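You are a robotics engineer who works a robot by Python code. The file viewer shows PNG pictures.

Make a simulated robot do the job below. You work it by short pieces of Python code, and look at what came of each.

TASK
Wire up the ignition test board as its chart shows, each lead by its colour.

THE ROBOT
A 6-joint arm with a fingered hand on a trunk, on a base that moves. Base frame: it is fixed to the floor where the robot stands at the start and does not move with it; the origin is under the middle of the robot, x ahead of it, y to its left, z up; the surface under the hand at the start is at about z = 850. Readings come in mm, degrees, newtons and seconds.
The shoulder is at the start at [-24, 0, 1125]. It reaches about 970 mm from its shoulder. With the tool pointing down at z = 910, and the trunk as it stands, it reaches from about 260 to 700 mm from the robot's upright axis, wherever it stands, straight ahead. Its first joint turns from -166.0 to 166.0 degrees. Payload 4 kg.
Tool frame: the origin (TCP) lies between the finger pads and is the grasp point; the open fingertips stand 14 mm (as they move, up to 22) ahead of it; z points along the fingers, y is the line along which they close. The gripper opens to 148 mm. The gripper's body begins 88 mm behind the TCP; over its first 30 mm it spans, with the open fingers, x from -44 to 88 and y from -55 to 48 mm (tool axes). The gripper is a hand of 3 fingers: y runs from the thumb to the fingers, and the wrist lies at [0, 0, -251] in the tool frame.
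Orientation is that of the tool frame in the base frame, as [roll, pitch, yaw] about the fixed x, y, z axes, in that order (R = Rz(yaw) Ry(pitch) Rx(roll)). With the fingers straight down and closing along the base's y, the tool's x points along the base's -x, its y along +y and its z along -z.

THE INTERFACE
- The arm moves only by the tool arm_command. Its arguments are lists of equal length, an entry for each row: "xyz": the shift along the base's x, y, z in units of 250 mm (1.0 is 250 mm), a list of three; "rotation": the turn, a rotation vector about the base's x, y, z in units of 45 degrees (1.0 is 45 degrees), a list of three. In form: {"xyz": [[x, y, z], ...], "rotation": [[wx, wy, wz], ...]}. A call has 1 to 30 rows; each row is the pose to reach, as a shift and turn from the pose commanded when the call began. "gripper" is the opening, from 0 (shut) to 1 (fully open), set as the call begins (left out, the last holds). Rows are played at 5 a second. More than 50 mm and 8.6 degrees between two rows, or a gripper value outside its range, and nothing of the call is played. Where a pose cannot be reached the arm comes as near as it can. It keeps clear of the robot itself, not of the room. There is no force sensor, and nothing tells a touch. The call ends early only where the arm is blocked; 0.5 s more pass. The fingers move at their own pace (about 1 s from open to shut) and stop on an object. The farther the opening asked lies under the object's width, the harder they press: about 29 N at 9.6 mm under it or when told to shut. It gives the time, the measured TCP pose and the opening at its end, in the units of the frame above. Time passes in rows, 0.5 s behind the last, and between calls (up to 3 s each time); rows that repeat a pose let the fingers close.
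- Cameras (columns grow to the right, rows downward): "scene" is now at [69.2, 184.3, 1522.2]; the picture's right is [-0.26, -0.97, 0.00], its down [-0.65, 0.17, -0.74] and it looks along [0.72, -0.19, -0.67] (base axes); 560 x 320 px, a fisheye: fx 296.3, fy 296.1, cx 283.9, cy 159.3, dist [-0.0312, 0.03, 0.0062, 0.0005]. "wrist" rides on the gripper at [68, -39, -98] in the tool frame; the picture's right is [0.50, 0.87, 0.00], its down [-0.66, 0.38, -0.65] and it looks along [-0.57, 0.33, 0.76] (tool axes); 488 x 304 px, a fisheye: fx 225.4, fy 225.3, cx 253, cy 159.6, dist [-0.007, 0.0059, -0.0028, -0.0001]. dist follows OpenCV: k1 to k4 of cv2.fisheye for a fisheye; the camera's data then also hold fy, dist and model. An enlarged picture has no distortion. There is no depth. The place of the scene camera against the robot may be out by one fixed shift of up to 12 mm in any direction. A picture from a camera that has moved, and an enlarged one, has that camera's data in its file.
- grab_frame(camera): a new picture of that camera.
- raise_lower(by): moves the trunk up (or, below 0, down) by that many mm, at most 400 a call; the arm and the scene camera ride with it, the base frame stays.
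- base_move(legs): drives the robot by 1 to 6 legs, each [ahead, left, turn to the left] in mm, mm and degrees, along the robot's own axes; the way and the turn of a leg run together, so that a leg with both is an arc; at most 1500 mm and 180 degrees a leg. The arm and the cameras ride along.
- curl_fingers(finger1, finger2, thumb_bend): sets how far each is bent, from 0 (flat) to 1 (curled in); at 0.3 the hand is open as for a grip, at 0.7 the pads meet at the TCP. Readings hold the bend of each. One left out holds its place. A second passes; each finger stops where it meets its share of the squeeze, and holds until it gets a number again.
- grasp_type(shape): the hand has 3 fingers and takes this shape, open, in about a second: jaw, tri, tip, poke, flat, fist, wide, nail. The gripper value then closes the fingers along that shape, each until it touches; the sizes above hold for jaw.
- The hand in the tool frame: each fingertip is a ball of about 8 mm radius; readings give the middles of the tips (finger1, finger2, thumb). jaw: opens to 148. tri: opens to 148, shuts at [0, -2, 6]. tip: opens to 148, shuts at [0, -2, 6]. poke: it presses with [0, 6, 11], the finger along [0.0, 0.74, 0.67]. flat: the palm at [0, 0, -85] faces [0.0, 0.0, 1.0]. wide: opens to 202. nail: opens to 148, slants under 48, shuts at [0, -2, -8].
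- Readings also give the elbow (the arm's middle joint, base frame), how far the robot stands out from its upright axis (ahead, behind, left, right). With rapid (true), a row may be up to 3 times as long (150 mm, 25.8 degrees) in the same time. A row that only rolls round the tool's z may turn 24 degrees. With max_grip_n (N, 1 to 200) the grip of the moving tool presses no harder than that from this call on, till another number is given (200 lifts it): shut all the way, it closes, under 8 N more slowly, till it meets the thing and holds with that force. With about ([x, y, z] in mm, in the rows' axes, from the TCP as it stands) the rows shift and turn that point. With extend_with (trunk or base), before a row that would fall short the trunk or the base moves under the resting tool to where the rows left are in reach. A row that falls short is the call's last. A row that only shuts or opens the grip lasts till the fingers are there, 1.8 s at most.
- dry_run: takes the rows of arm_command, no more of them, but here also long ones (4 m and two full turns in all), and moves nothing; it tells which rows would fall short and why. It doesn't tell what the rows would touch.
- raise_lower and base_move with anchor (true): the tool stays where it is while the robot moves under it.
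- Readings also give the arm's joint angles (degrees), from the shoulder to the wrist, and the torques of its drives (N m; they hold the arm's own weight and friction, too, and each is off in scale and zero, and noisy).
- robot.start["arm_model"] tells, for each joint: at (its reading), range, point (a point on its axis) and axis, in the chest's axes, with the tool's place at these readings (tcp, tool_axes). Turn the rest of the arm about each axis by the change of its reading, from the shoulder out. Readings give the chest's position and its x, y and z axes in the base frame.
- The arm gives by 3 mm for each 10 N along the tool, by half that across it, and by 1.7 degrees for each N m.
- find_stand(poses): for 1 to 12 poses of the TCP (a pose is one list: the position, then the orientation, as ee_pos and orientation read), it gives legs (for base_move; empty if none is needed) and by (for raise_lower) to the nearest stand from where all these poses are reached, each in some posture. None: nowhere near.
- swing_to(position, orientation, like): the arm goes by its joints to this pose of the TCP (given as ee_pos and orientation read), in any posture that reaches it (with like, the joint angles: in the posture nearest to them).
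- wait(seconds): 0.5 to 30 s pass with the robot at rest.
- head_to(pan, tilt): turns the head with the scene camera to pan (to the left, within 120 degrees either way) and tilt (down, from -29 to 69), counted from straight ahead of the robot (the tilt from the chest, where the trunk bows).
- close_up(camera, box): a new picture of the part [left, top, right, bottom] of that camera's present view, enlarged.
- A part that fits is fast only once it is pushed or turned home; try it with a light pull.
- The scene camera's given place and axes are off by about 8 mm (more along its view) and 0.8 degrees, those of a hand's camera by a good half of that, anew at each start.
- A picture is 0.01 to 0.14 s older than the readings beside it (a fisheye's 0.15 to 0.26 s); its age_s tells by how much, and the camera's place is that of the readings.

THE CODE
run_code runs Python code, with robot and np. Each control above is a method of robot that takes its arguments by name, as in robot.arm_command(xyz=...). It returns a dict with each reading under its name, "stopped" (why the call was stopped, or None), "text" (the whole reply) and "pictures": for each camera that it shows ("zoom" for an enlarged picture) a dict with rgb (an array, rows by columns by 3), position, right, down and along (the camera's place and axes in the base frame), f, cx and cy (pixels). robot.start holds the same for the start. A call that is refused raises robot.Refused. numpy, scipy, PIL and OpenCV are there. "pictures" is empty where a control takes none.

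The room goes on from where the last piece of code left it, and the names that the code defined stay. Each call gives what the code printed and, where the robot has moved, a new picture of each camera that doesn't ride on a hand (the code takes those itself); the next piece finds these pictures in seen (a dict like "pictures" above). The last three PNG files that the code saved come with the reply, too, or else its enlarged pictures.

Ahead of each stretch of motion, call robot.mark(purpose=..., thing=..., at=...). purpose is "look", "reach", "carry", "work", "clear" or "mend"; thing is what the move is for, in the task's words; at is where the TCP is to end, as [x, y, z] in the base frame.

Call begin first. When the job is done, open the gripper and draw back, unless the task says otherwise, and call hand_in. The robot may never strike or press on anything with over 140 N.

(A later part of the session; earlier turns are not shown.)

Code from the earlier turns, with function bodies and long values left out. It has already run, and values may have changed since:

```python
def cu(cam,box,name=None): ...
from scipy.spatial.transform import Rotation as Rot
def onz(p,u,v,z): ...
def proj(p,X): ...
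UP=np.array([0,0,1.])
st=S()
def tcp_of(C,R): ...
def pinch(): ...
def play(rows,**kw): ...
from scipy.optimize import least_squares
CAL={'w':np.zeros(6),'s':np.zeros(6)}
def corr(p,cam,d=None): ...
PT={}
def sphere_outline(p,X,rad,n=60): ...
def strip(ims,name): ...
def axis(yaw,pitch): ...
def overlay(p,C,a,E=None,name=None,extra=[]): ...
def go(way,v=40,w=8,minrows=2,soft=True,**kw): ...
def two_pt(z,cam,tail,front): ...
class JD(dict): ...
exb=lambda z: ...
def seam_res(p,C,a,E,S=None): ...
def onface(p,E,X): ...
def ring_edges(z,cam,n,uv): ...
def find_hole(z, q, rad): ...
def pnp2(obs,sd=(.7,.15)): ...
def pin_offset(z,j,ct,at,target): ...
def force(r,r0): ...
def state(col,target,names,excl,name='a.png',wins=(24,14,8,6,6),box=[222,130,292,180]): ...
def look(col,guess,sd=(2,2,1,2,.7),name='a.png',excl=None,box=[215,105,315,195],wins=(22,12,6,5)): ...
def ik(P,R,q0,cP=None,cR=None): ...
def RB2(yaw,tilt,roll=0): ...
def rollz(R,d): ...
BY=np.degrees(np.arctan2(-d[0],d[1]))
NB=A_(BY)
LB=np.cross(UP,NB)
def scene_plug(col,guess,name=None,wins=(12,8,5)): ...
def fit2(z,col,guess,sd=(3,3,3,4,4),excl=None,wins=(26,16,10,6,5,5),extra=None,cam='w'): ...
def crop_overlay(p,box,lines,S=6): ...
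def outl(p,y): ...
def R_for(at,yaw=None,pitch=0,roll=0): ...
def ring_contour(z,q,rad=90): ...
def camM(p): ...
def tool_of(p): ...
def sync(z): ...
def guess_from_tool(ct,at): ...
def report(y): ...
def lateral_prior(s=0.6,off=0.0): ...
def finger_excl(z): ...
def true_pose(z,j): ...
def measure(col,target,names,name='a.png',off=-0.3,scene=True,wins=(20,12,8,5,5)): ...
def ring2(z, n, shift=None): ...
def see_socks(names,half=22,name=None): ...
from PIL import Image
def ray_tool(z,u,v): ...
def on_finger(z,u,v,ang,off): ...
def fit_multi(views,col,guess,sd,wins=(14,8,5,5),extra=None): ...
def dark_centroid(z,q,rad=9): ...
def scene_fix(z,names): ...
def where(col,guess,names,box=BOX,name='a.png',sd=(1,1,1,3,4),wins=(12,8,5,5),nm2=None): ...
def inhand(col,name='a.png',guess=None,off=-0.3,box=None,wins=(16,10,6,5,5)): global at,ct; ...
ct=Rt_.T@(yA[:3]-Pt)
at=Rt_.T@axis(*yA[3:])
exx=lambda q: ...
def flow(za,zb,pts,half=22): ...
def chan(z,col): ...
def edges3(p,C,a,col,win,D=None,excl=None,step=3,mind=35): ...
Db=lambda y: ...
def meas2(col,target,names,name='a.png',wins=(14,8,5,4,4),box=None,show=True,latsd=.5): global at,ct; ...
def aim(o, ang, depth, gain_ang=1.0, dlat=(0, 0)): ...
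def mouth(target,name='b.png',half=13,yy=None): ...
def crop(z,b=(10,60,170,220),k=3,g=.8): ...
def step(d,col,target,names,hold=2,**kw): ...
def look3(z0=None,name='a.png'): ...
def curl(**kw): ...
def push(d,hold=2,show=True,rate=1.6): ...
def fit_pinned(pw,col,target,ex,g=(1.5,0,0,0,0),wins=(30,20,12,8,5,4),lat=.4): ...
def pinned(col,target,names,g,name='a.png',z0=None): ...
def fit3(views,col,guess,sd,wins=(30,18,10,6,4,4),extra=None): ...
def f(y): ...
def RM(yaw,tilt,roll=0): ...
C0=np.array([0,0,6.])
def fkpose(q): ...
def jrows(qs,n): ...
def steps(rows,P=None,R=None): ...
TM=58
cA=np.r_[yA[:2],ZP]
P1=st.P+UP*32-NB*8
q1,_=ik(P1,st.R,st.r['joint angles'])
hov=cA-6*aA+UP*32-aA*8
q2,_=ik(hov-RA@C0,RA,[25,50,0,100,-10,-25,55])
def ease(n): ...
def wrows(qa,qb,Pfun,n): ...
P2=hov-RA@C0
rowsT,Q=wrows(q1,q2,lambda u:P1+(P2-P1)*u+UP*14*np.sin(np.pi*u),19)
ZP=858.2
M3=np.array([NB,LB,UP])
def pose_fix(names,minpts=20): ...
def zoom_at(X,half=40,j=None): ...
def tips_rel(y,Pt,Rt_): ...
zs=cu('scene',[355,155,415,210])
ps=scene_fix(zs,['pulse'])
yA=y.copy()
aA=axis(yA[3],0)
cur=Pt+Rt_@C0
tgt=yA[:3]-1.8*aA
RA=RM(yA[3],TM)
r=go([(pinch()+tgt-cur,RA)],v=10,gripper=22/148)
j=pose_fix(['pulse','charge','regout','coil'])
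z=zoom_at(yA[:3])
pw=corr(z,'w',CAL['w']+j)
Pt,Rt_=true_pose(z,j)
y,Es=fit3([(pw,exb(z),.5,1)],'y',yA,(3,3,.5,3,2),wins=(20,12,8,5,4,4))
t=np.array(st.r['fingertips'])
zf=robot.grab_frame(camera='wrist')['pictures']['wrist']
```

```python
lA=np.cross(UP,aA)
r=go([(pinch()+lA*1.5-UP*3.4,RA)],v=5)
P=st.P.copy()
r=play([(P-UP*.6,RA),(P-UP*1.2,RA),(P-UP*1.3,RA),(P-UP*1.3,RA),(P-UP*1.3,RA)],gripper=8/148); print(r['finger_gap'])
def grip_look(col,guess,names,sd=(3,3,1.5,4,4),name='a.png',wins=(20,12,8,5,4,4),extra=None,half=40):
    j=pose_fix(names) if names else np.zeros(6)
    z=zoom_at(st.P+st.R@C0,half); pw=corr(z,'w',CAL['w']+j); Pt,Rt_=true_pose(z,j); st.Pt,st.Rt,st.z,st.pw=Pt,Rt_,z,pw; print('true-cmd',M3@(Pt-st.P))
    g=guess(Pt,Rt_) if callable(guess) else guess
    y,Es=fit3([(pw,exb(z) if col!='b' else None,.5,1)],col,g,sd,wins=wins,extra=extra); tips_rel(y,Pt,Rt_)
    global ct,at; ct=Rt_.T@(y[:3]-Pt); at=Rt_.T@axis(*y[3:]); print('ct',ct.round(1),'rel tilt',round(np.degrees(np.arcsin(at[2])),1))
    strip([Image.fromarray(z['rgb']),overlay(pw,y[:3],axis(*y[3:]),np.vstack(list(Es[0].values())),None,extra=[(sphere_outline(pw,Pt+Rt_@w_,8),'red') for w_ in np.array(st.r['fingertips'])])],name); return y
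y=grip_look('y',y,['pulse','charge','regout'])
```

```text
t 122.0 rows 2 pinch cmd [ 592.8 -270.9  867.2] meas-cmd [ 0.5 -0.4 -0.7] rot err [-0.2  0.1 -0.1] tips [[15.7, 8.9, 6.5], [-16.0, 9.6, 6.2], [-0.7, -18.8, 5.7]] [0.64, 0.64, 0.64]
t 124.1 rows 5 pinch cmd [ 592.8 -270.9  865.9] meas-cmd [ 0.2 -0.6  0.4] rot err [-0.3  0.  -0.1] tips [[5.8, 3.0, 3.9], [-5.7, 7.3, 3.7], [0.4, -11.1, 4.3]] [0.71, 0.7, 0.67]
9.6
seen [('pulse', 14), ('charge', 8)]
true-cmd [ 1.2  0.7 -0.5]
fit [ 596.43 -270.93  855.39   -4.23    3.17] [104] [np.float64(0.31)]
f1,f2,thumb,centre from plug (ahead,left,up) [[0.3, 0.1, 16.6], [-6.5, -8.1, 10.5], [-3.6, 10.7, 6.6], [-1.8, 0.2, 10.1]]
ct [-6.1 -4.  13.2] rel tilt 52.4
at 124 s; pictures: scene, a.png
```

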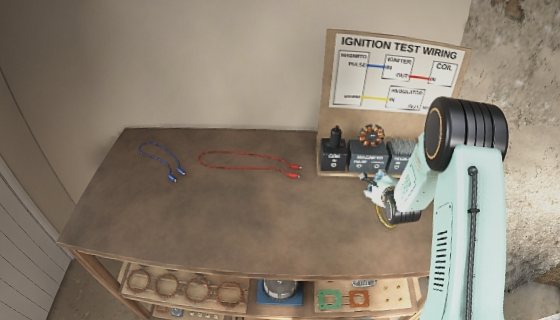

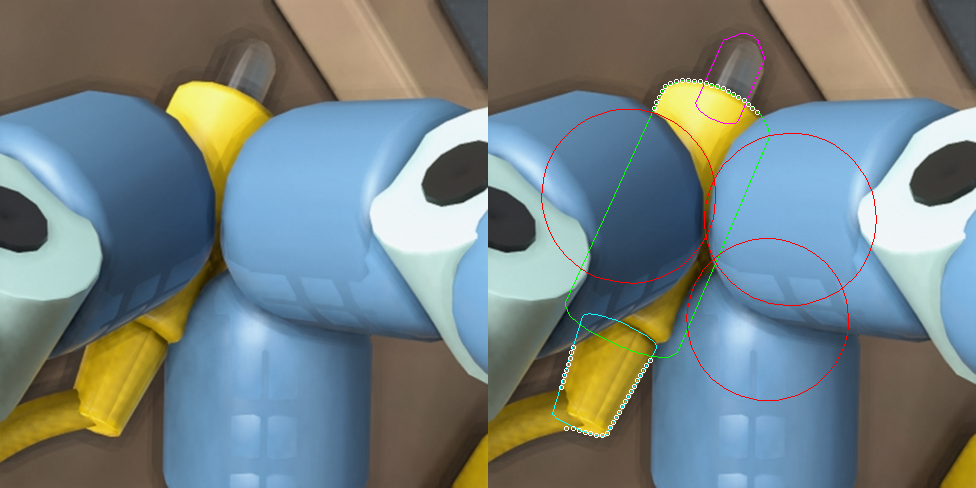

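```python
robot.mark(purpose='mend',thing='yellow lead plug',at=list(map(float,st.P)))
P=st.P.copy()
r=play([(P+UP*1.5,RA),(P+UP*3.5,RA),(P+UP*4,RA),(P+UP*4,RA)],gripper=24/148); print(r['finger_gap'])
y=grip_look('y',np.r_[y[:2],859,-10,0],['pulse','charge','regout'],sd=(3,3,.7,8,2),wins=(30,20,12,8,5,4,4))
```

```text
t 125.4 rows 4 pinch cmd [ 592.8 -270.9  869.9] meas-cmd [ 0.8 -1.1 -1.1] rot err [-0.3  0.  -0.1] tips [[16.7, 10.0, 6.4], [-15.3, 10.0, 5.8], [0.7, -19.6, 5.7]] [0.64, 0.64, 0.63]
24.4
seen [('charge', 26)]
pose error [ 1.61 -1.6   0.1   0.07  0.06 -0.  ] rms 0.28
true-cmd [2.3 1.  0.7]
fit [ 598.08 -269.12  860.46  -10.48   -5.41] [228] [np.float64(0.49)]
f1,f2,thumb,centre from plug (ahead,left,up) [[5.5, -3.6, 27.1], [-9.5, -17.5, 2.5], [-5.4, 15.9, 2.0], [-3.4, -1.9, 9.9]]
ct [-5.3 -5.7 13.2] rel tilt 62.4
at 126 s; pictures: scene, a.png
```

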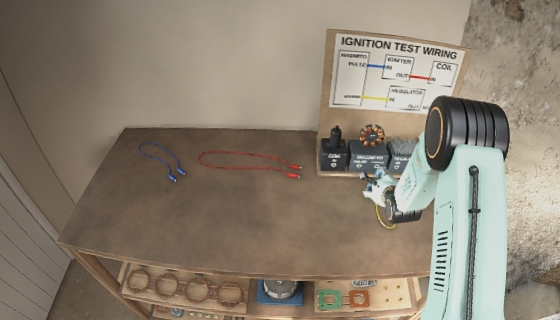

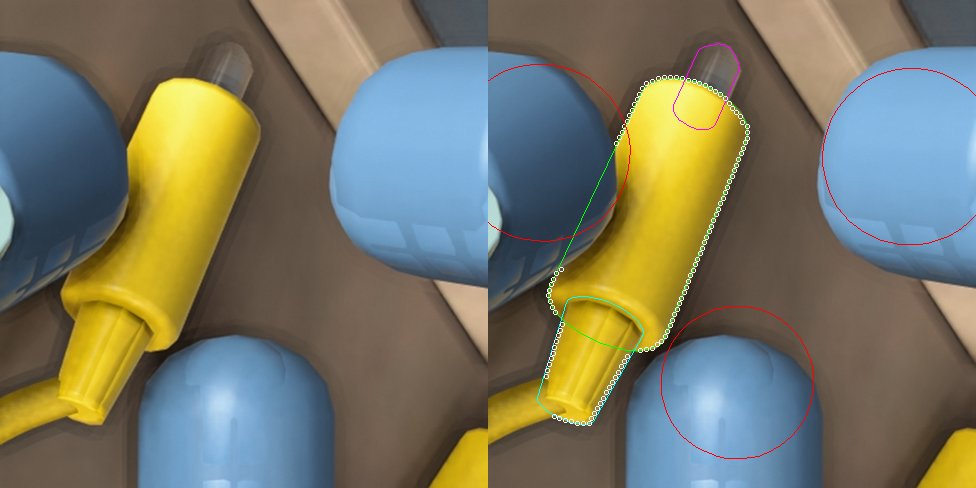

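```python
yA=y.copy(); aA=axis(yA[3],0); RA=RM(yA[3],TM); cur=st.Pt+st.Rt@C0; tgt=yA[:3]-1.5*aA+np.cross(UP,aA)*-.5; tgt[2]=867.3
robot.mark(purpose='reach',thing='yellow lead plug',at=list(map(float,tcp_of(tgt,RA))))
r=go([(pinch()+tgt-cur,RA)],v=5,w=4)
curl(finger2=.682,thumb_bend=.682)
y=grip_look('y',yA,['pulse','charge','regout'],sd=(3,3,1,4,3))
```

```text
t 126.5 rows 3 pinch cmd [ 594.1 -269.6  866.6] meas-cmd [-0.5 -0.2  0.5] rot err [ 0.1 -0.   0.2] tips [[16.7, 10.0, 6.4], [-17.0, 9.2, 5.6], [-0.3, -19.2, 6.1]] [0.64, 0.64, 0.64]
127.6 [[16.7, 10.0, 6.4], [-11.7, 7.0, 6.8], [0.3, -13.2, 7.7]] [0.64, 0.67, 0.69] force [-4.6  0.4 -0.1]
seen [('pulse', 10), ('charge', 21)]
pose error [ 2.34 -1.17  0.05  0.05  0.06 -0.01] rms 0.3
true-cmd [3.2 1.1 0.5]
fit [ 601.19 -270.52  860.06  -18.59   -5.5 ] [152] [np.float64(0.22)]
f1,f2,thumb,centre from plug (ahead,left,up) [[4.5, 1.0, 23.9], [-5.0, -12.4, 0.5], [-7.5, 11.0, 0.1], [-4.5, -0.2, 6.6]]
ct [-3.6 -1.6 13. ] rel tilt 62.4
at 128 s; pictures: scene, a.png
```

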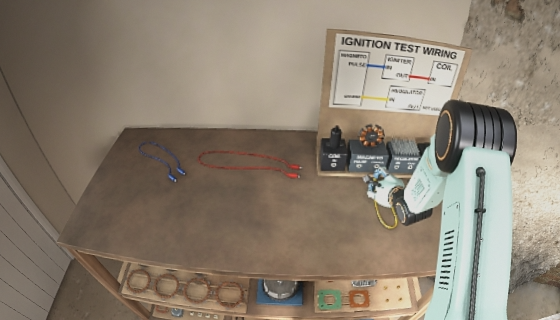

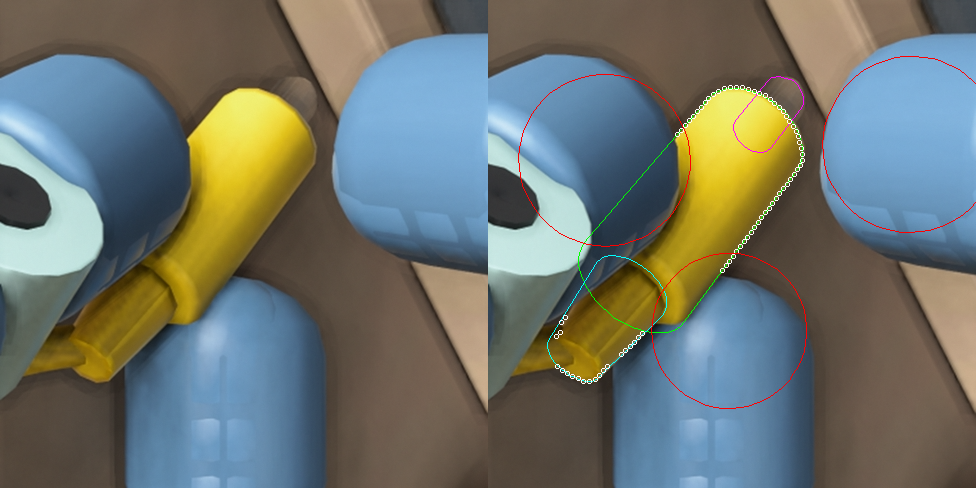

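```python
def from_tool(Pt,Rt_):
    a=Rt_@at; return np.r_[Pt+Rt_@ct,np.degrees(np.arctan2(a[1],a[0])),np.degrees(np.arcsin(a[2]))]
robot.mark(purpose='carry',thing='yellow lead plug onto the base plate edge, to regrip it with three fingers',at=list(map(float,st.P+UP*9+NB*14)))
r=go([(pinch()+UP*11,RA)],v=5)
y=grip_look('y',from_tool,['pulse','charge','regout'],sd=(2,2,2,4,4))
a=axis(*y[3:]); print('tip',M3@(y[:3]+21.6*a-PT['charge']),'z',(y[:3]+21.6*a)[2])
```

```text
t 129.1 rows 6 pinch cmd [ 594.1 -269.6  877.6] meas-cmd [ 1.2 -0.8 -1. ] rot err [ 0.1 -0.1  0.1] tips [[16.7, 10.0, 6.4], [-12.0, 4.5, 6.5], [0.2, -13.5, 8.7]] [0.64, 0.67, 0.69]
seen [('pulse', 25), ('charge', 9)]
pose error [ 1.06 -1.87 -1.08  0.08  0.03  0.  ] rms 0.28
true-cmd [1.6 1.7 1.1]
fit [ 599.32 -269.07  871.05  -21.29   -6.95] [140] [np.float64(0.22)]
f1,f2,thumb,centre from plug (ahead,left,up) [[4.3, 1.2, 24.6], [-5.2, -11.0, -0.2], [-6.8, 10.8, -0.2], [-4.2, -0.6, 7.1]]
ct [-4.1 -2.3 12.8] rel tilt 62.9
tip [-19.3   2.9 -25.8] z 868.4311885672388
at 129 s; pictures: scene, a.png
```

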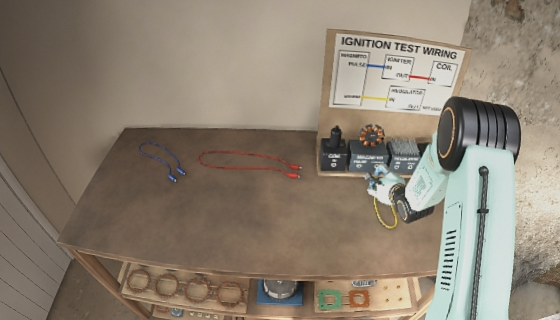

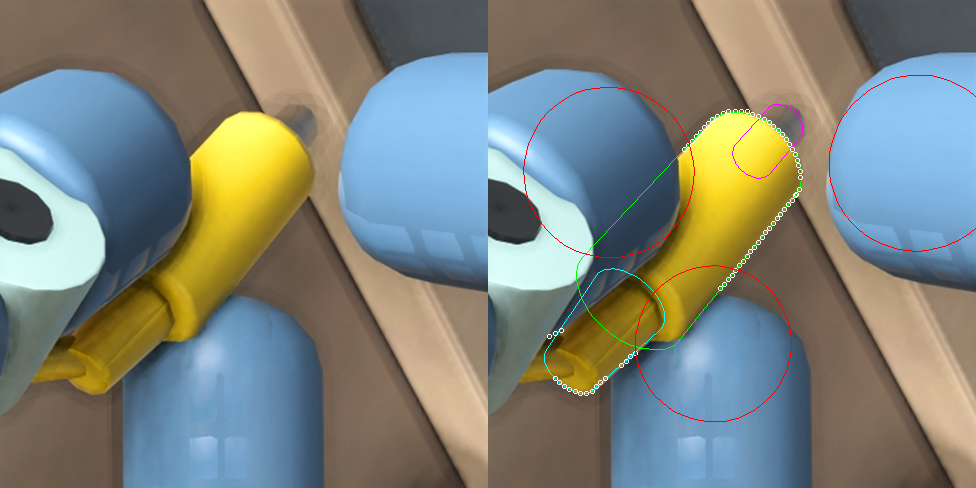

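```python
p0=pinch()
r=go([(p0+NB*6+UP*1.2-LB*1,RA),(p0+NB*16.3+UP*.8-LB*2.5,RA),(p0+NB*16.8-UP*2.2-LB*2.5,RA)],v=6)
y=grip_look('y',from_tool,['pulse','charge','regout'],sd=(2,2,2,4,4))
a=axis(*y[3:]); print('tip',M3@(y[:3]+21.6*a-PT['charge']),'z',(y[:3]+21.6*a)[2])
```

```text
t 130.8 rows 7 pinch cmd [ 609.4 -276.9  875.4] meas-cmd [ 0.1 -0.2  0.6] rot err [ 0.1 -0.1  0.1] tips [[16.7, 10.0, 6.4], [-12.0, 4.5, 6.5], [0.2, -13.5, 8.7]] [0.64, 0.67, 0.69]
seen [('pulse', 21), ('regout', 23)]
pose error [ 1.94 -2.14 -0.51  0.11 -0.02  0.06] rms 0.35
true-cmd [2.1 2.1 2.3]
fit [ 615.42 -276.35  869.85  -21.03   -6.04] [146] [np.float64(0.28)]
f1,f2,thumb,centre from plug (ahead,left,up) [[4.5, 1.3, 24.7], [-5.5, -10.8, 0.0], [-6.9, 11.0, 0.1], [-4.3, -0.4, 7.4]]
ct [-4.3 -2.1 13.1] rel tilt 62.1
tip [ -1.7   0.8 -26.6] z 867.5728801018266
at 131 s; pictures: scene, a.png
```

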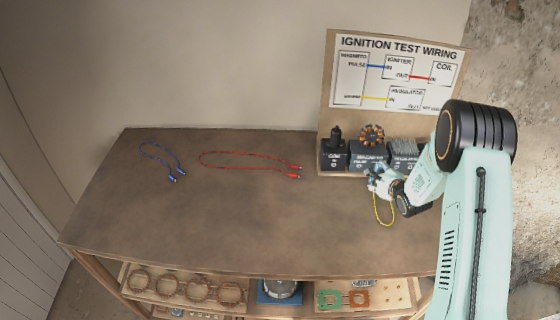

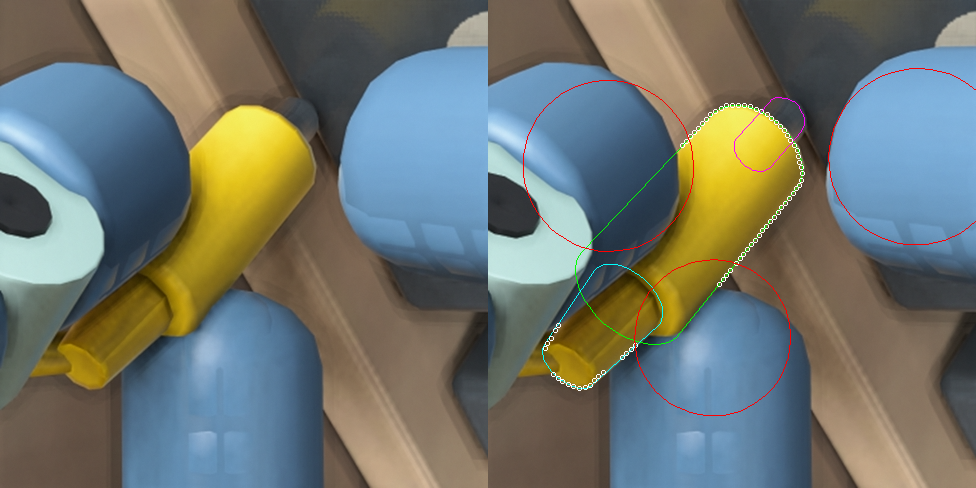

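```python
P=st.P.copy()
r=play([(P-UP*1.0+NB*.3,RA),(P-UP*1.3+NB*.5,RA)])
r=play([(st.P,RA)]*3,gripper=24/148)
y=grip_look('y',y,['pulse','charge','regout'],sd=(3,3,3,8,10),wins=(40,30,20,12,8,5,4,4))
a=axis(*y[3:]); print('tip',M3@(y[:3]+21.6*a-PT['charge']),'z',(y[:3]+21.6*a)[2])
```

```text
t 131.4 rows 2 pinch cmd [ 609.9 -277.1  874.1] meas-cmd [-0.4 -0.   1.4] rot err [ 0.1 -0.1  0.1] tips [[16.7, 10.0, 6.4], [-12.0, 4.5, 6.5], [0.2, -13.5, 8.7]] [0.64, 0.67, 0.69]
t 132.5 rows 3 pinch cmd [ 609.9 -277.1  874.1] meas-cmd [ 2.  -0.3 -0.7] rot err [ 0.1 -0.1  0.2] tips [[18.8, 10.8, 5.6], [-18.3, 10.1, 6.3], [-0.7, -22.3, 6.6]] [0.63, 0.63, 0.63]
seen [('pulse', 17), ('regout', 35)]
pose error [ 0.7  -1.96 -0.37  0.04  0.03 -0.03] rms 0.2
true-cmd [2.6 2.3 1.4]
fit [ 614.89 -276.39  866.63  -15.77    3.46] [275] [np.float64(0.33)]
f1,f2,thumb,centre from plug (ahead,left,up) [[10.7, 1.4, 26.9], [-5.7, -18.1, -0.1], [-9.7, 18.6, -0.8], [-1.5, 0.3, 9.0]]
ct [-5.8 -2.8 12.4] rel tilt 54.1
tip [ -2.1   2.6 -26.3] z 867.9346136330754
at 133 s; pictures: scene, a.png
```

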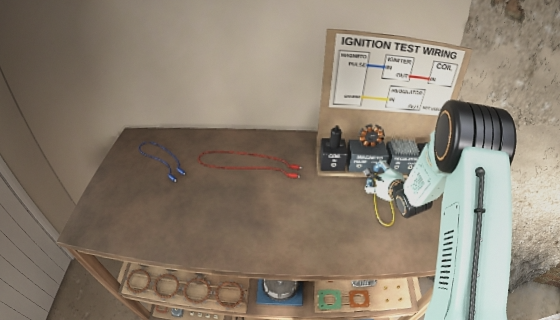

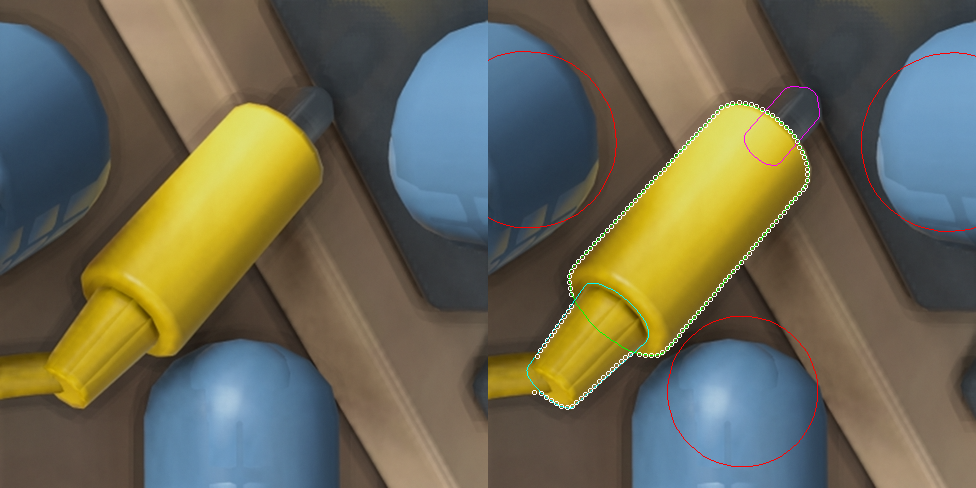

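```python
yA=y.copy(); aA=axis(yA[3],0); RA=RM(yA[3],62); cur=st.Pt+st.Rt@C0; tgt=yA[:3]-4*aA; tgt[2]=868.6
robot.mark(purpose='reach',thing='yellow lead plug, with three fingers',at=list(map(float,tcp_of(tgt,RA))))
r=go([(pinch()+tgt-cur,RA)],v=4,w=3,gripper=20/148)
y=grip_look('y',yA,['pulse','charge','regout'],sd=(3,3,3,8,10),wins=(30,20,12,8,5,4,4))
a=axis(*y[3:]); print('tip',M3@(y[:3]+21.6*a-PT['charge']),'z',(y[:3]+21.6*a)[2])
```

```text
t 133.9 rows 6 pinch cmd [ 607.9 -276.8  867.2] meas-cmd [ 1.  -0.8  0.2] rot err [ 0.1  0.3 -0.2] tips [[14.4, 8.6, 5.7], [-15.2, 8.9, 5.7], [-0.5, -18.4, 5.3]] [0.65, 0.64, 0.64]
seen [('pulse', 17)]
true-cmd [1.4 1.2 0.3]
fit [ 613.2  -276.1   865.09  -14.95    4.35] [222] [np.float64(0.29)]
f1,f2,thumb,centre from plug (ahead,left,up) [[5.4, -1.3, 16.9], [-8.5, -16.1, -4.6], [-8.8, 14.9, -5.1], [-3.3, -0.9, 2.6]]
ct [ 0.1 -1.1 10.2] rel tilt 57.5
tip [ -3.8   2.6 -27.5] z 866.733530370151
at 134 s; pictures: scene, a.png
```

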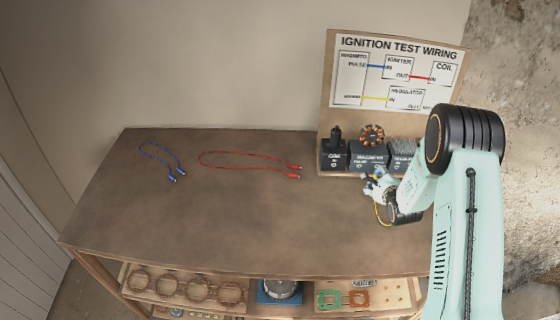

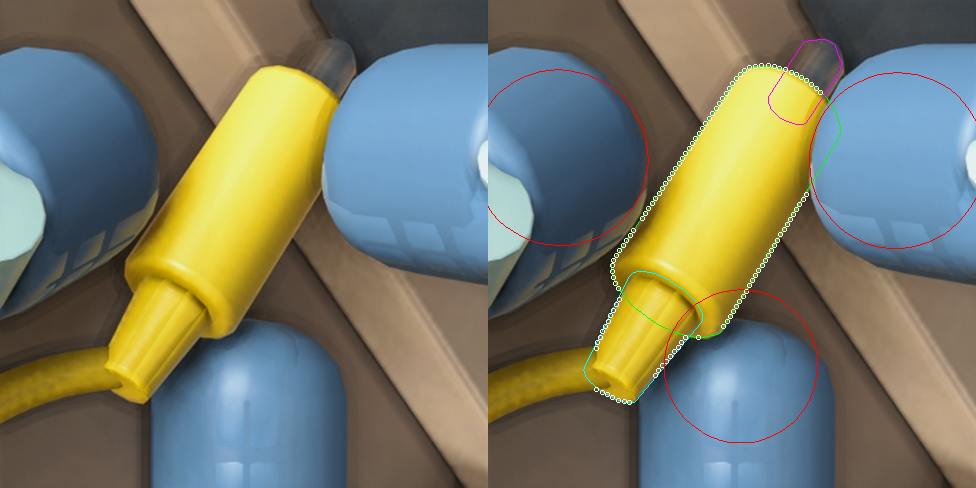

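```python
P=st.P+NB*1.0+LB*.8-UP*.6
r=play([(P,RA)]*4,gripper=0.0); print(r['finger_gap'])
y=grip_look('y',y,['pulse','charge','regout'],sd=(3,3,3,8,10),wins=(30,20,12,8,5,4,4))
a=axis(*y[3:]); print('tip',M3@(y[:3]+21.6*a-PT['charge']),'z',(y[:3]+21.6*a)[2])
```

```text
t 135.5 rows 4 pinch cmd [ 609.1 -276.3  866.6] meas-cmd [ 0.2 -0.6  1.6] rot err [ 0.  -0.1 -0.2] tips [[9.1, 4.1, 5.0], [-8.6, 8.3, 5.0], [0.5, -12.6, 5.0]] [0.7, 0.69, 0.67]
9.9
seen [('pulse', 17), ('charge', 38)]
pose error [ 0.66 -1.12  1.23  0.05  0.01 -0.03] rms 0.26
true-cmd [3.2 1.4 2.4]
fit [ 615.56 -276.31  866.9   -14.79    0.95] [88] [np.float64(0.24)]
f1,f2,thumb,centre from plug (ahead,left,up) [[1.0, 0.6, 11.4], [-5.6, -11.8, -0.2], [-6.5, 10.9, -2.5], [-3.0, -0.4, 2.2]]
ct [-0.2 -0.6  9.7] rel tilt 61.1
tip [ -1.5   3.2 -27. ] z 867.2546417091625
at 135 s; pictures: scene, a.png
```

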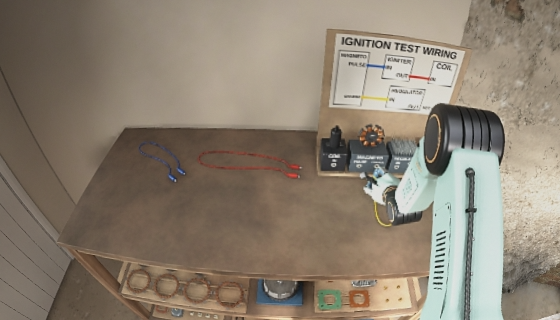

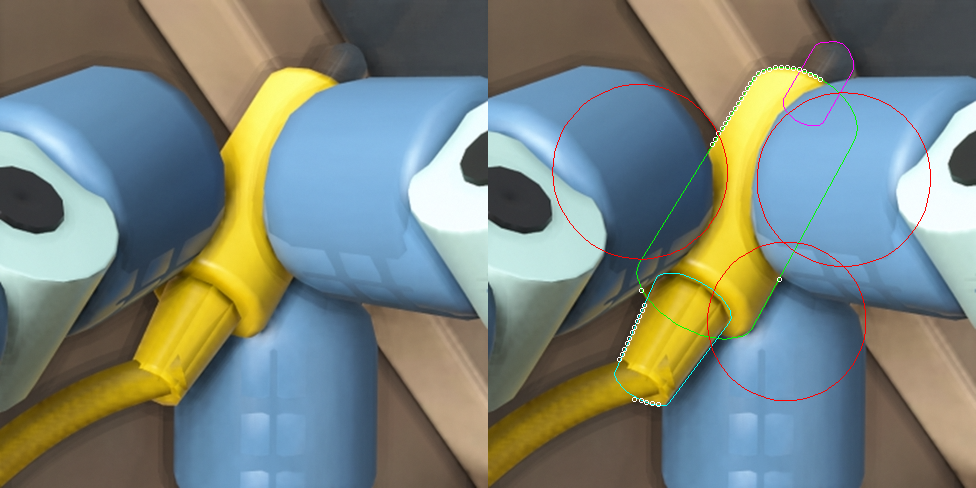

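```python
robot.mark(purpose='carry',thing='yellow lead plug to MAGNETO CHARGE',at=list(map(float,st.P+UP*28-NB*4)))
p0=pinch(); Rn=Rot.from_rotvec(UP*(BY-y[3]),degrees=True).as_matrix()@RA
r=go([(p0-NB*3+UP*6,RA),(p0-NB*4.5+UP*28-LB*2,Rn)],v=8)
def pin_state(y,target):
    a=axis(*y[3:]); o=M3@(y[:3]+21.6*a-PT[target]); ang=np.array([y[3]-BY,y[4]])
    with np.printoptions(precision=2): print('pin tip (in,left,up)',o,'axis (left,up)',ang)
    return o,ang
y=grip_look('y',from_tool,['pulse','charge','regout','regin'],sd=(2,2,2,5,5),wins=(24,16,10,6,4,4))
o,ang=pin_state(y,'charge')
```

```text
t 137.4 rows 7 pinch cmd [ 604.2 -276.9  894.6] meas-cmd [ 0.3 -0.6  1. ] rot err [0.1 0.  0.1] tips [[4.5, 1.6, 6.3], [-4.6, 1.6, 6.3], [-0.4, -5.8, 5.1]] [0.71, 0.71, 0.71]
seen [('pulse', 40), ('charge', 55)]
pose error [ 2.07 -0.73  0.55  0.07 -0.06  0.01] rms 0.29
true-cmd [2.5 1.7 1.8]
Traceback (most recent call last):
  File "code146", line 8, in <module>
    y=grip_look('y',from_tool,['pulse','charge','regout','regin'],sd=(2,2,2,5,5),wins=(24,16,10,6,4,4))
  File "code138", line 9, in grip_look
    y,Es=fit3([(pw,exb(z) if col!='b' else None,.5,1)],col,g,sd,wins=wins,extra=extra); tips_rel(y,Pt,Rt_)
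         ~~~~^^^^^^^^^^^^^^^^^^^^^^^^^^^^^^^^^^^^^^^^^^^^^^^^^^^^^^^^^^^^^^^^^^^^^^^^^
  File "code132", line 5, in fit3
    s=least_squares(lambda y:np.r_[np.concatenate([sd2(p,y[:3],axis(*y[3:]),E)*w for (p,ex,w,k),E in zip(views,Es) if sum(len(e) for e in E.values())]),(y-x0)/sd,extra(y) if extra else []],y,loss='soft_l1',f_scale=.3); y=s.x
  File "code132", line 5, in <lambda>
    s=least_squares(lambda y:np.r_[np.concatenate([sd2(p,y[:3],axis(*y[3:]),E)*w for (p,ex,w,k),E in zip(views,Es) if sum(len(e) for e in E.values())]),(y-x0)/sd,extra(y) if extra else []],y,loss='soft_l1',f_scale=.3); y=s.x
                                   ~~~~~~~~~~~~~~^^^^^^^^^^^^^^^^^^^^^^^^^^^^^^^^^^^^^^^^^^^^^^^^^^^^^^^^^^^^^^^^^^^^^^^^^^^^^^^^^^^^^^^^^^^^^^^^^^^^^^
ValueError: need at least one array to concatenate
at 137 s; pictures: scene, 631_zoom.png, 632_zoom.png, 634_zoom.png
```

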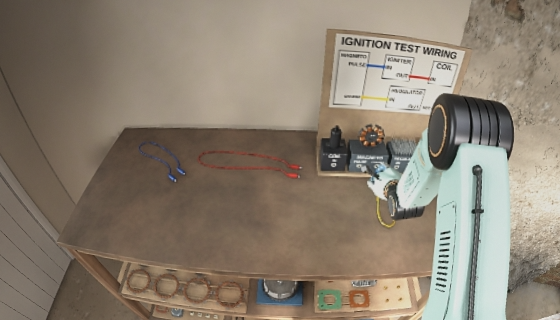

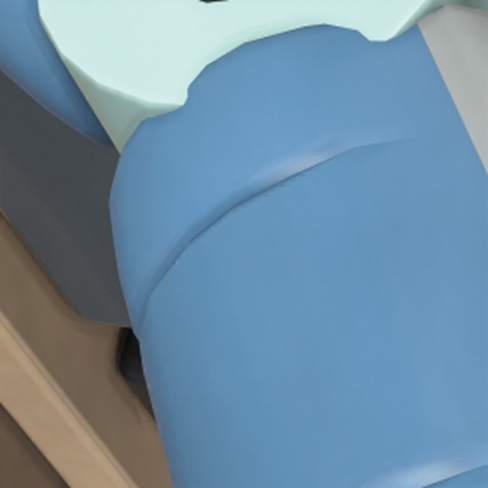

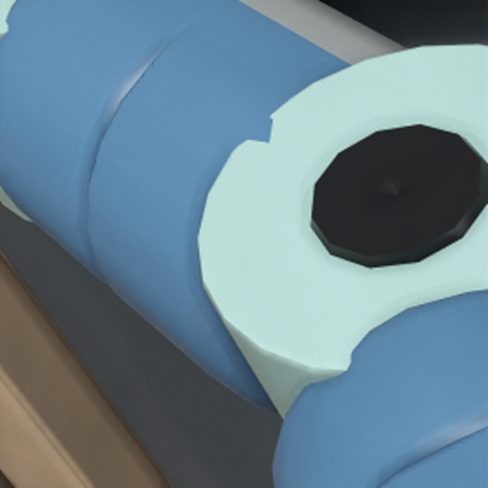

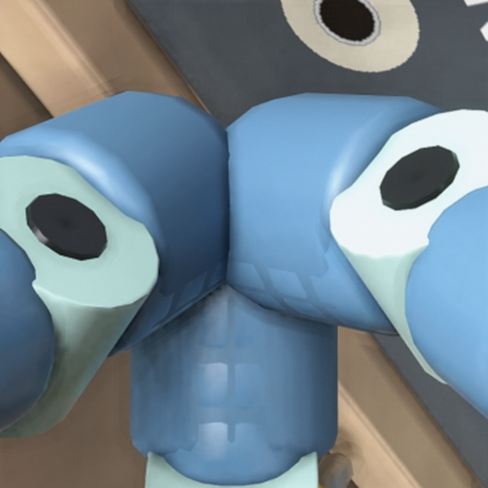

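```python
zf=robot.grab_frame(camera='wrist')['pictures']['wrist']; Image.fromarray(zf['rgb']).resize((976,608),Image.LANCZOS).save('w.png')
zs=cu('scene',[355,155,435,235],'b.png')
```

```text
at 137 s; pictures: w.png, b.png
```

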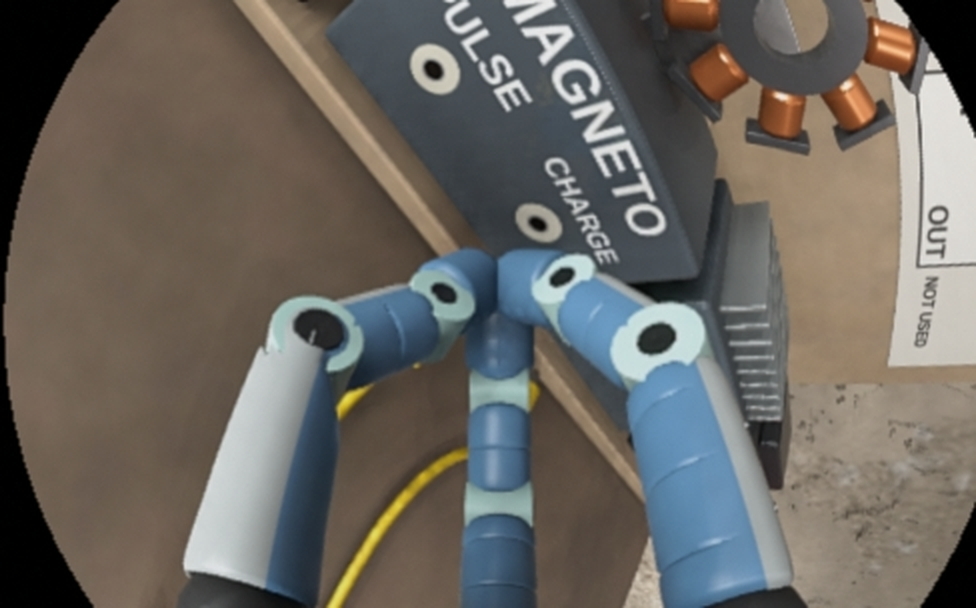

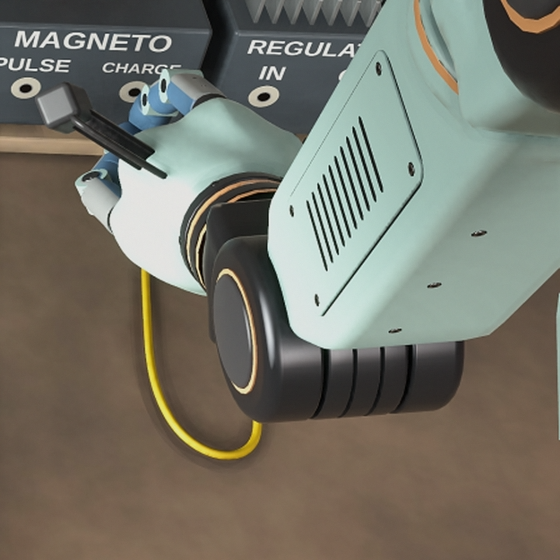

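```python
robot.mark(purpose='mend',thing='yellow lead plug',at=list(map(float,st.P-NB*18-UP*25)))
r=go([(pinch()-NB*12-UP*6,RM(BY,58))],v=6,w=3,gripper=30/148,minrows=4)
zf=robot.grab_frame(camera='wrist')['pictures']['wrist']; Image.fromarray(zf['rgb']).resize((976,608),Image.LANCZOS).save('w.png')
z=zoom_at(np.r_[612,-276,862],50); Image.fromarray(z['rgb']).save('a.png')
```

```text
t 139.0 rows 6 pinch cmd [ 592.7 -273.4  888.6] meas-cmd [-0.4  0.5 -1. ] rot err [-0.1 -0.2 -0.2] tips [[19.7, 11.8, 6.3], [-19.8, 12.0, 6.1], [0.4, -23.5, 5.6]] [0.62, 0.62, 0.61]
at 139 s; pictures: scene, w.png, a.png
```

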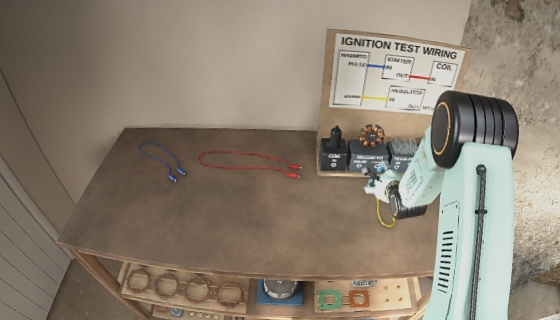

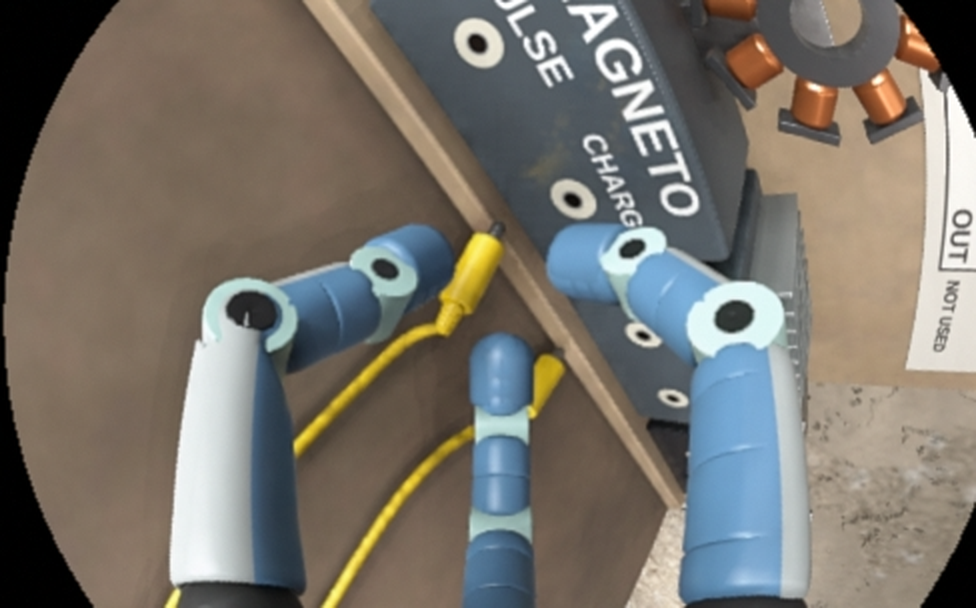

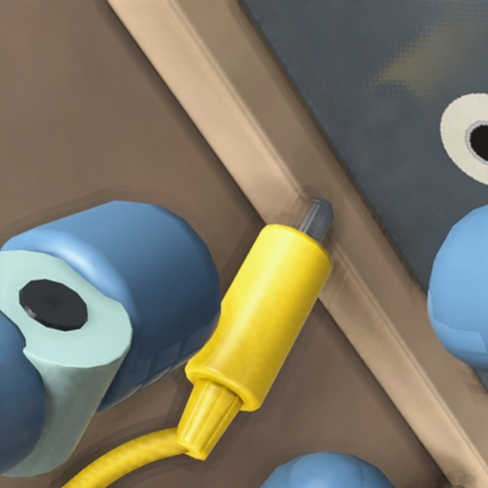

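```python
def seed(pw,tip,tail,front,z0=861,p0=5,yaw0=None):
    def f(y):
        a=axis(*y[3:]); C=y[:3]
        return np.r_[(proj(pw,C+21.6*a)-tip)/3,(proj(pw,C-23*a)-tail)/3,(C[2]-z0)/2,(y[4]-p0)/6]
    a=onz(pw,*tip,z0); b=onz(pw,*tail,z0); d=a-b
    return least_squares(f,np.r_[(a+b)/2,np.degrees(np.arctan2(d[1],d[0])),p0]).x
j=pose_fix(['pulse','charge','regin','regout']); pw=corr(z,'w',CAL['w']+j)
g=seed(pw,[322,205],[193,448],None,863,10); print(g)
y=grip_look('y',g,['pulse','charge','regin','regout'],sd=(3,3,3,8,10),wins=(16,12,8,5,4,4),half=45)
o,ang=None,None; a=axis(*y[3:]); print('tip',M3@(y[:3]+21.6*a-PT['charge']),'z',(y[:3]+21.6*a)[2],'tail z',(y[:3]-23*a)[2])
```

```text
seen [('pulse', 25), ('charge', 44), ('regin', 37), ('regout', 57)]
pose error [ 2.08 -2.75 -0.4   0.08 -0.02  0.06] rms 0.28
[ 608.6 -281.7  862.5   -5.1    6.7]
seen [('pulse', 25), ('charge', 44), ('regin', 37), ('regout', 55)]
pose error [ 2.08 -2.74 -0.4   0.08 -0.02  0.06] rms 0.29
true-cmd [3.1 1.7 1.2]
fit [ 606.91 -278.55  865.94   -7.73    3.36] [198] [np.float64(0.44)]
f1,f2,thumb,centre from plug (ahead,left,up) [[3.2, 2.1, 43.1], [-19.5, -14.6, 15.5], [-13.4, 25.7, 15.2], [-10.0, 4.4, 24.5]]
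ct [-13.4  -4.8  28.7] rel tilt 53.9
tip [ -9.4   1.2 -27. ] z 867.2053835623364 tail z 864.5950130218617
at 139 s; pictures: a.png
```

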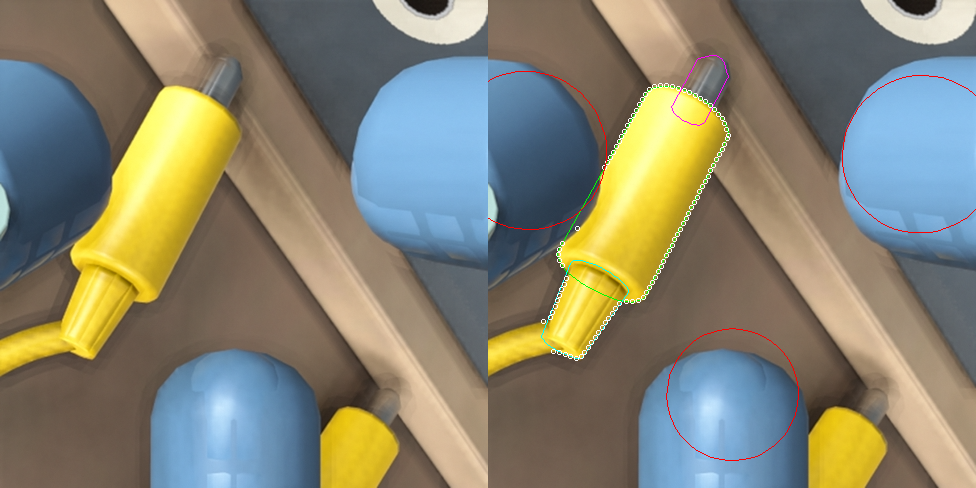

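```python
TM=52
def centre_for(y,back,dz,t=None,rho=13.0):
    # hand centre that puts the lower pair 'back' mm behind the body's middle and dz above its axis when they touch
    t=np.radians(TM if t is None else t); a=axis(*y[3:5]); h=axis(y[3],0)
    return y[:3]-back*a+UP*dz+rho/2*(np.cos(t)*h+np.sin(t)*UP)
yA=y.copy(); RA=RM(yA[3],TM); cur=st.Pt+st.Rt@C0; tgt=centre_for(yA,19.5,3.5)
robot.mark(purpose='reach',thing='yellow lead plug, behind its shoulder',at=list(map(float,tcp_of(tgt-UP*4,RA))))
print(ik(tcp_of(tgt,RA),RA,st.r['joint angles']))
r=go([(pinch()+tgt-cur,RA)],v=7,w=3,gripper=20/148)
y=grip_look('y',yA,['pulse','charge','regin','regout'],sd=(3,3,2,6,6),wins=(24,16,12,8,5,4,4),half=45)
```

```text
(array([ 30.3,  44. ,   0. , 106.2, -38. , -33.6,  81.9]), 0.0)
t 140.7 rows 7 pinch cmd [ 588.1 -277.2  872.2] meas-cmd [ 0.6 -0.8  0.4] rot err [ 0.  -0.2  0. ] tips [[14.3, 9.3, 5.8], [-15.6, 8.7, 6.4], [-0.6, -18.1, 5.2]] [0.65, 0.65, 0.65]
seen [('pulse', 17), ('charge', 60)]
pose error [-0.26 -1.71  0.73  0.05 -0.03 -0.04] rms 0.21
true-cmd [2.4 1.5 1. ]
fit [ 607.01 -278.96  865.86   -7.15    3.49] [192] [np.float64(0.35)]
f1,f2,thumb,centre from plug (ahead,left,up) [[-4.8, -0.5, 21.3], [-21.7, -14.9, 1.2], [-22.7, 15.9, 1.7], [-15.9, 0.4, 8.4]]
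ct [ 3.5  2.4 23.4] rel tilt 48.6
at 141 s; pictures: scene, a.png
```

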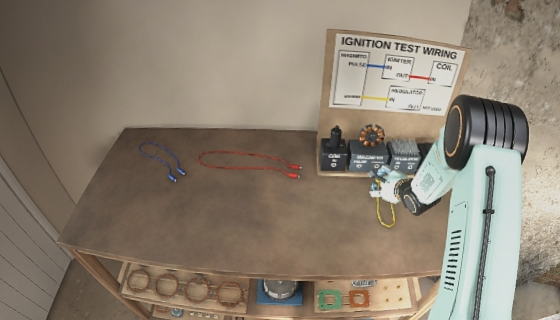

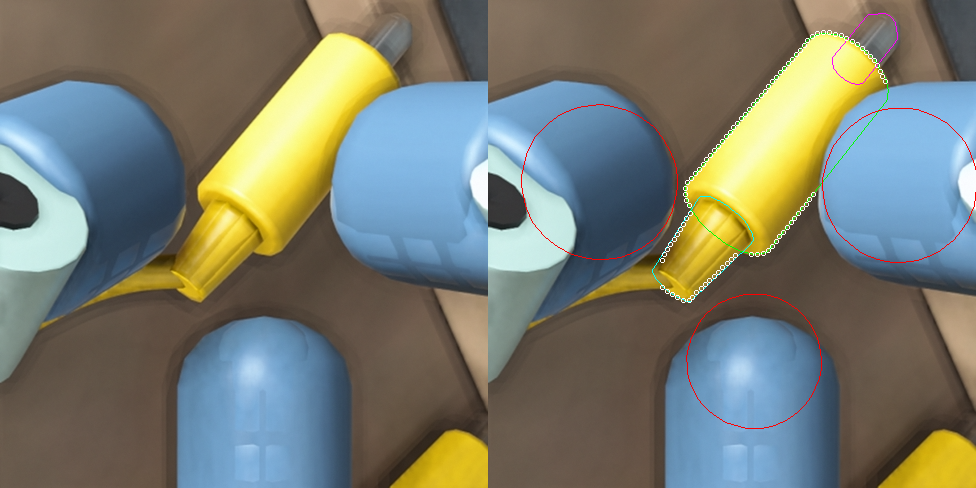

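```python
aA=axis(y[3],0); lA=np.cross(UP,aA)
r=go([(pinch()+aA*1.8-lA*.7-UP*4.2,RA)],v=4)
curl(finger2=.685,thumb_bend=.685)
st.r=robot.wait(seconds=0.5); print(st.r['fingertips'],st.r['bend'])
y=grip_look('y',y,['pulse','charge','regin','regout'],sd=(3,3,2,6,6),wins=(30,20,12,8,5,4,4),half=45)
```

```text
t 141.4 rows 3 pinch cmd [ 589.8 -278.1  868. ] meas-cmd [ 1.2 -1.1 -0.3] rot err [ 0.  -0.2  0. ] tips [[14.3, 9.3, 5.8], [-15.6, 8.7, 6.4], [-0.6, -18.1, 5.2]] [0.65, 0.65, 0.65]
142.3 [[14.3, 9.3, 5.8], [-11.0, 6.0, 5.7], [-0.2, -11.9, 6.6]] [0.65, 0.68, 0.68] force [-1.7  0.7 -2.2]
[[14.3, 9.3, 5.8], [-11.0, 6.0, 5.7], [-0.2, -11.9, 6.6]] [0.65, 0.68, 0.68]
seen [('charge', 49)]
pose error [ 1.22 -0.33 -0.15  0.02  0.03 -0.01] rms 0.22
true-cmd [2.5 1.7 0.9]
fit [ 607.59 -279.2   865.55   -7.48    4.29] [147] [np.float64(0.34)]
f1,f2,thumb,centre from plug (ahead,left,up) [[-3.4, -0.9, 17.2], [-19.3, -10.7, -0.1], [-18.4, 10.2, -0.4], [-14.7, 0.0, 4.5]]
ct [ 5.7  3.3 19.9] rel tilt 47.8
at 143 s; pictures: scene, a.png
```

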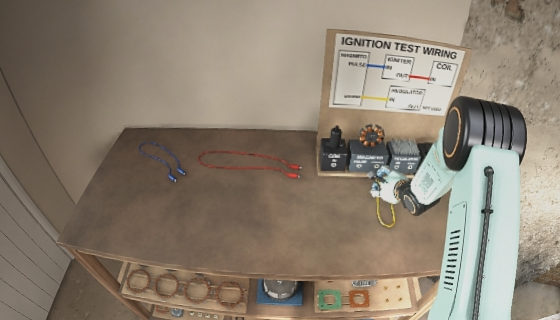

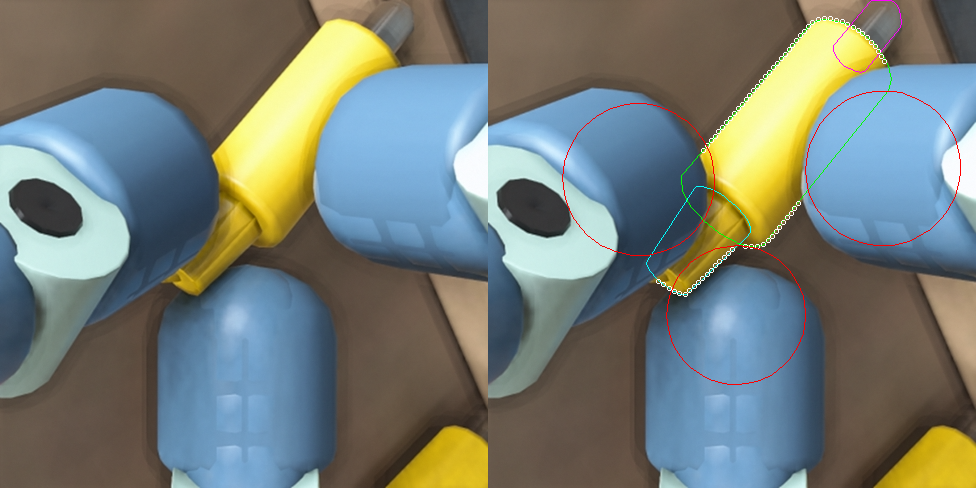

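```python
robot.mark(purpose='carry',thing='yellow lead plug to MAGNETO CHARGE',at=list(map(float,st.P+UP*28+NB*4)))
r=go([(pinch()+UP*6,RA)],v=4,minrows=4)
y=grip_look('y',from_tool,['pulse','charge','regin','regout'],sd=(4,4,4,6,6),wins=(30,20,12,8,5,4,4),half=50)
```

```text
t 143.7 rows 4 pinch cmd [ 589.8 -278.1  874. ] meas-cmd [ 1.2 -1.1 -0.3] rot err [ 0.  -0.2  0. ] tips [[14.3, 9.3, 5.8], [-9.8, 5.3, 5.5], [-0.2, -11.9, 6.6]] [0.65, 0.68, 0.68]
seen [('pulse', 9), ('charge', 42)]
pose error [ 1.61 -2.06  0.05  0.07  0.05 -0.02] rms 0.24
true-cmd [2.7 1.5 0.8]
fit [ 606.95 -278.94  866.39   -8.58    2.44] [127] [np.float64(0.25)]
f1,f2,thumb,centre from plug (ahead,left,up) [[-2.9, -1.4, 22.1], [-17.8, -10.2, 4.8], [-17.5, 9.5, 3.9], [-13.8, -0.6, 9.0]]
ct [ 2.1  0.8 22.4] rel tilt 49.5
at 144 s; pictures: scene, a.png
```

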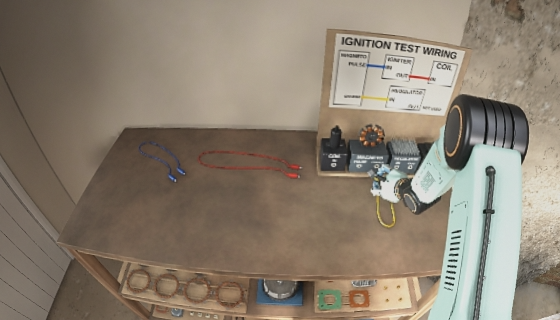

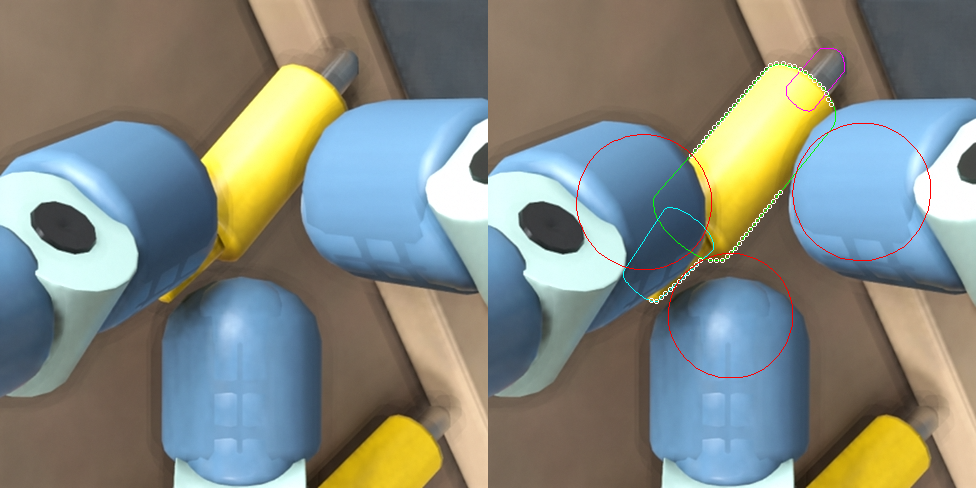

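```python
robot.mark(purpose='mend',thing='yellow lead plug',at=list(map(float,st.P-UP*7)))
r=go([(pinch()-UP*7.3-aA*.8,RA)],v=4,minrows=4)
curl(finger2=.697,thumb_bend=.697)
st.r=robot.wait(seconds=0.5); print(st.r['fingertips'],st.r['bend'])
y=grip_look('y',y,['pulse','charge','regin','regout'],sd=(3,3,2,6,6),wins=(30,20,12,8,5,4,4),half=50)
```

```text
t 144.7 rows 4 pinch cmd [ 589.  -278.   866.7] meas-cmd [ 2.1 -0.2 -0.6] rot err [ 0.  -0.2  0. ] tips [[14.3, 9.3, 5.8], [-9.8, 5.3, 5.5], [-0.2, -11.9, 6.6]] [0.65, 0.68, 0.68]
146.0 [[14.3, 9.3, 5.8], [-9.9, 5.7, 5.8], [-0.4, -9.3, 6.1]] [0.65, 0.69, 0.69] force [-0.3  0.1 -2.6]
[[14.3, 9.3, 5.8], [-10.0, 6.7, 5.7], [0.4, -7.5, 4.5]] [0.65, 0.68, 0.69]
seen [('charge', 30)]
pose error [ 1.69 -2.06  0.45  0.07  0.04 -0.03] rms 0.37
true-cmd [3.3 1.8 1. ]
fit [ 606.67 -280.92  866.18  -10.03    3.79] [89] [np.float64(0.14)]
f1,f2,thumb,centre from plug (ahead,left,up) [[-3.0, 0.7, 15.4], [-17.5, -9.8, -1.3], [-17.9, 7.7, 1.0], [-14.3, 1.2, 2.5]]
ct [ 5.7  5.3 18.3] rel tilt 48.2
at 146 s; pictures: scene, a.png
```

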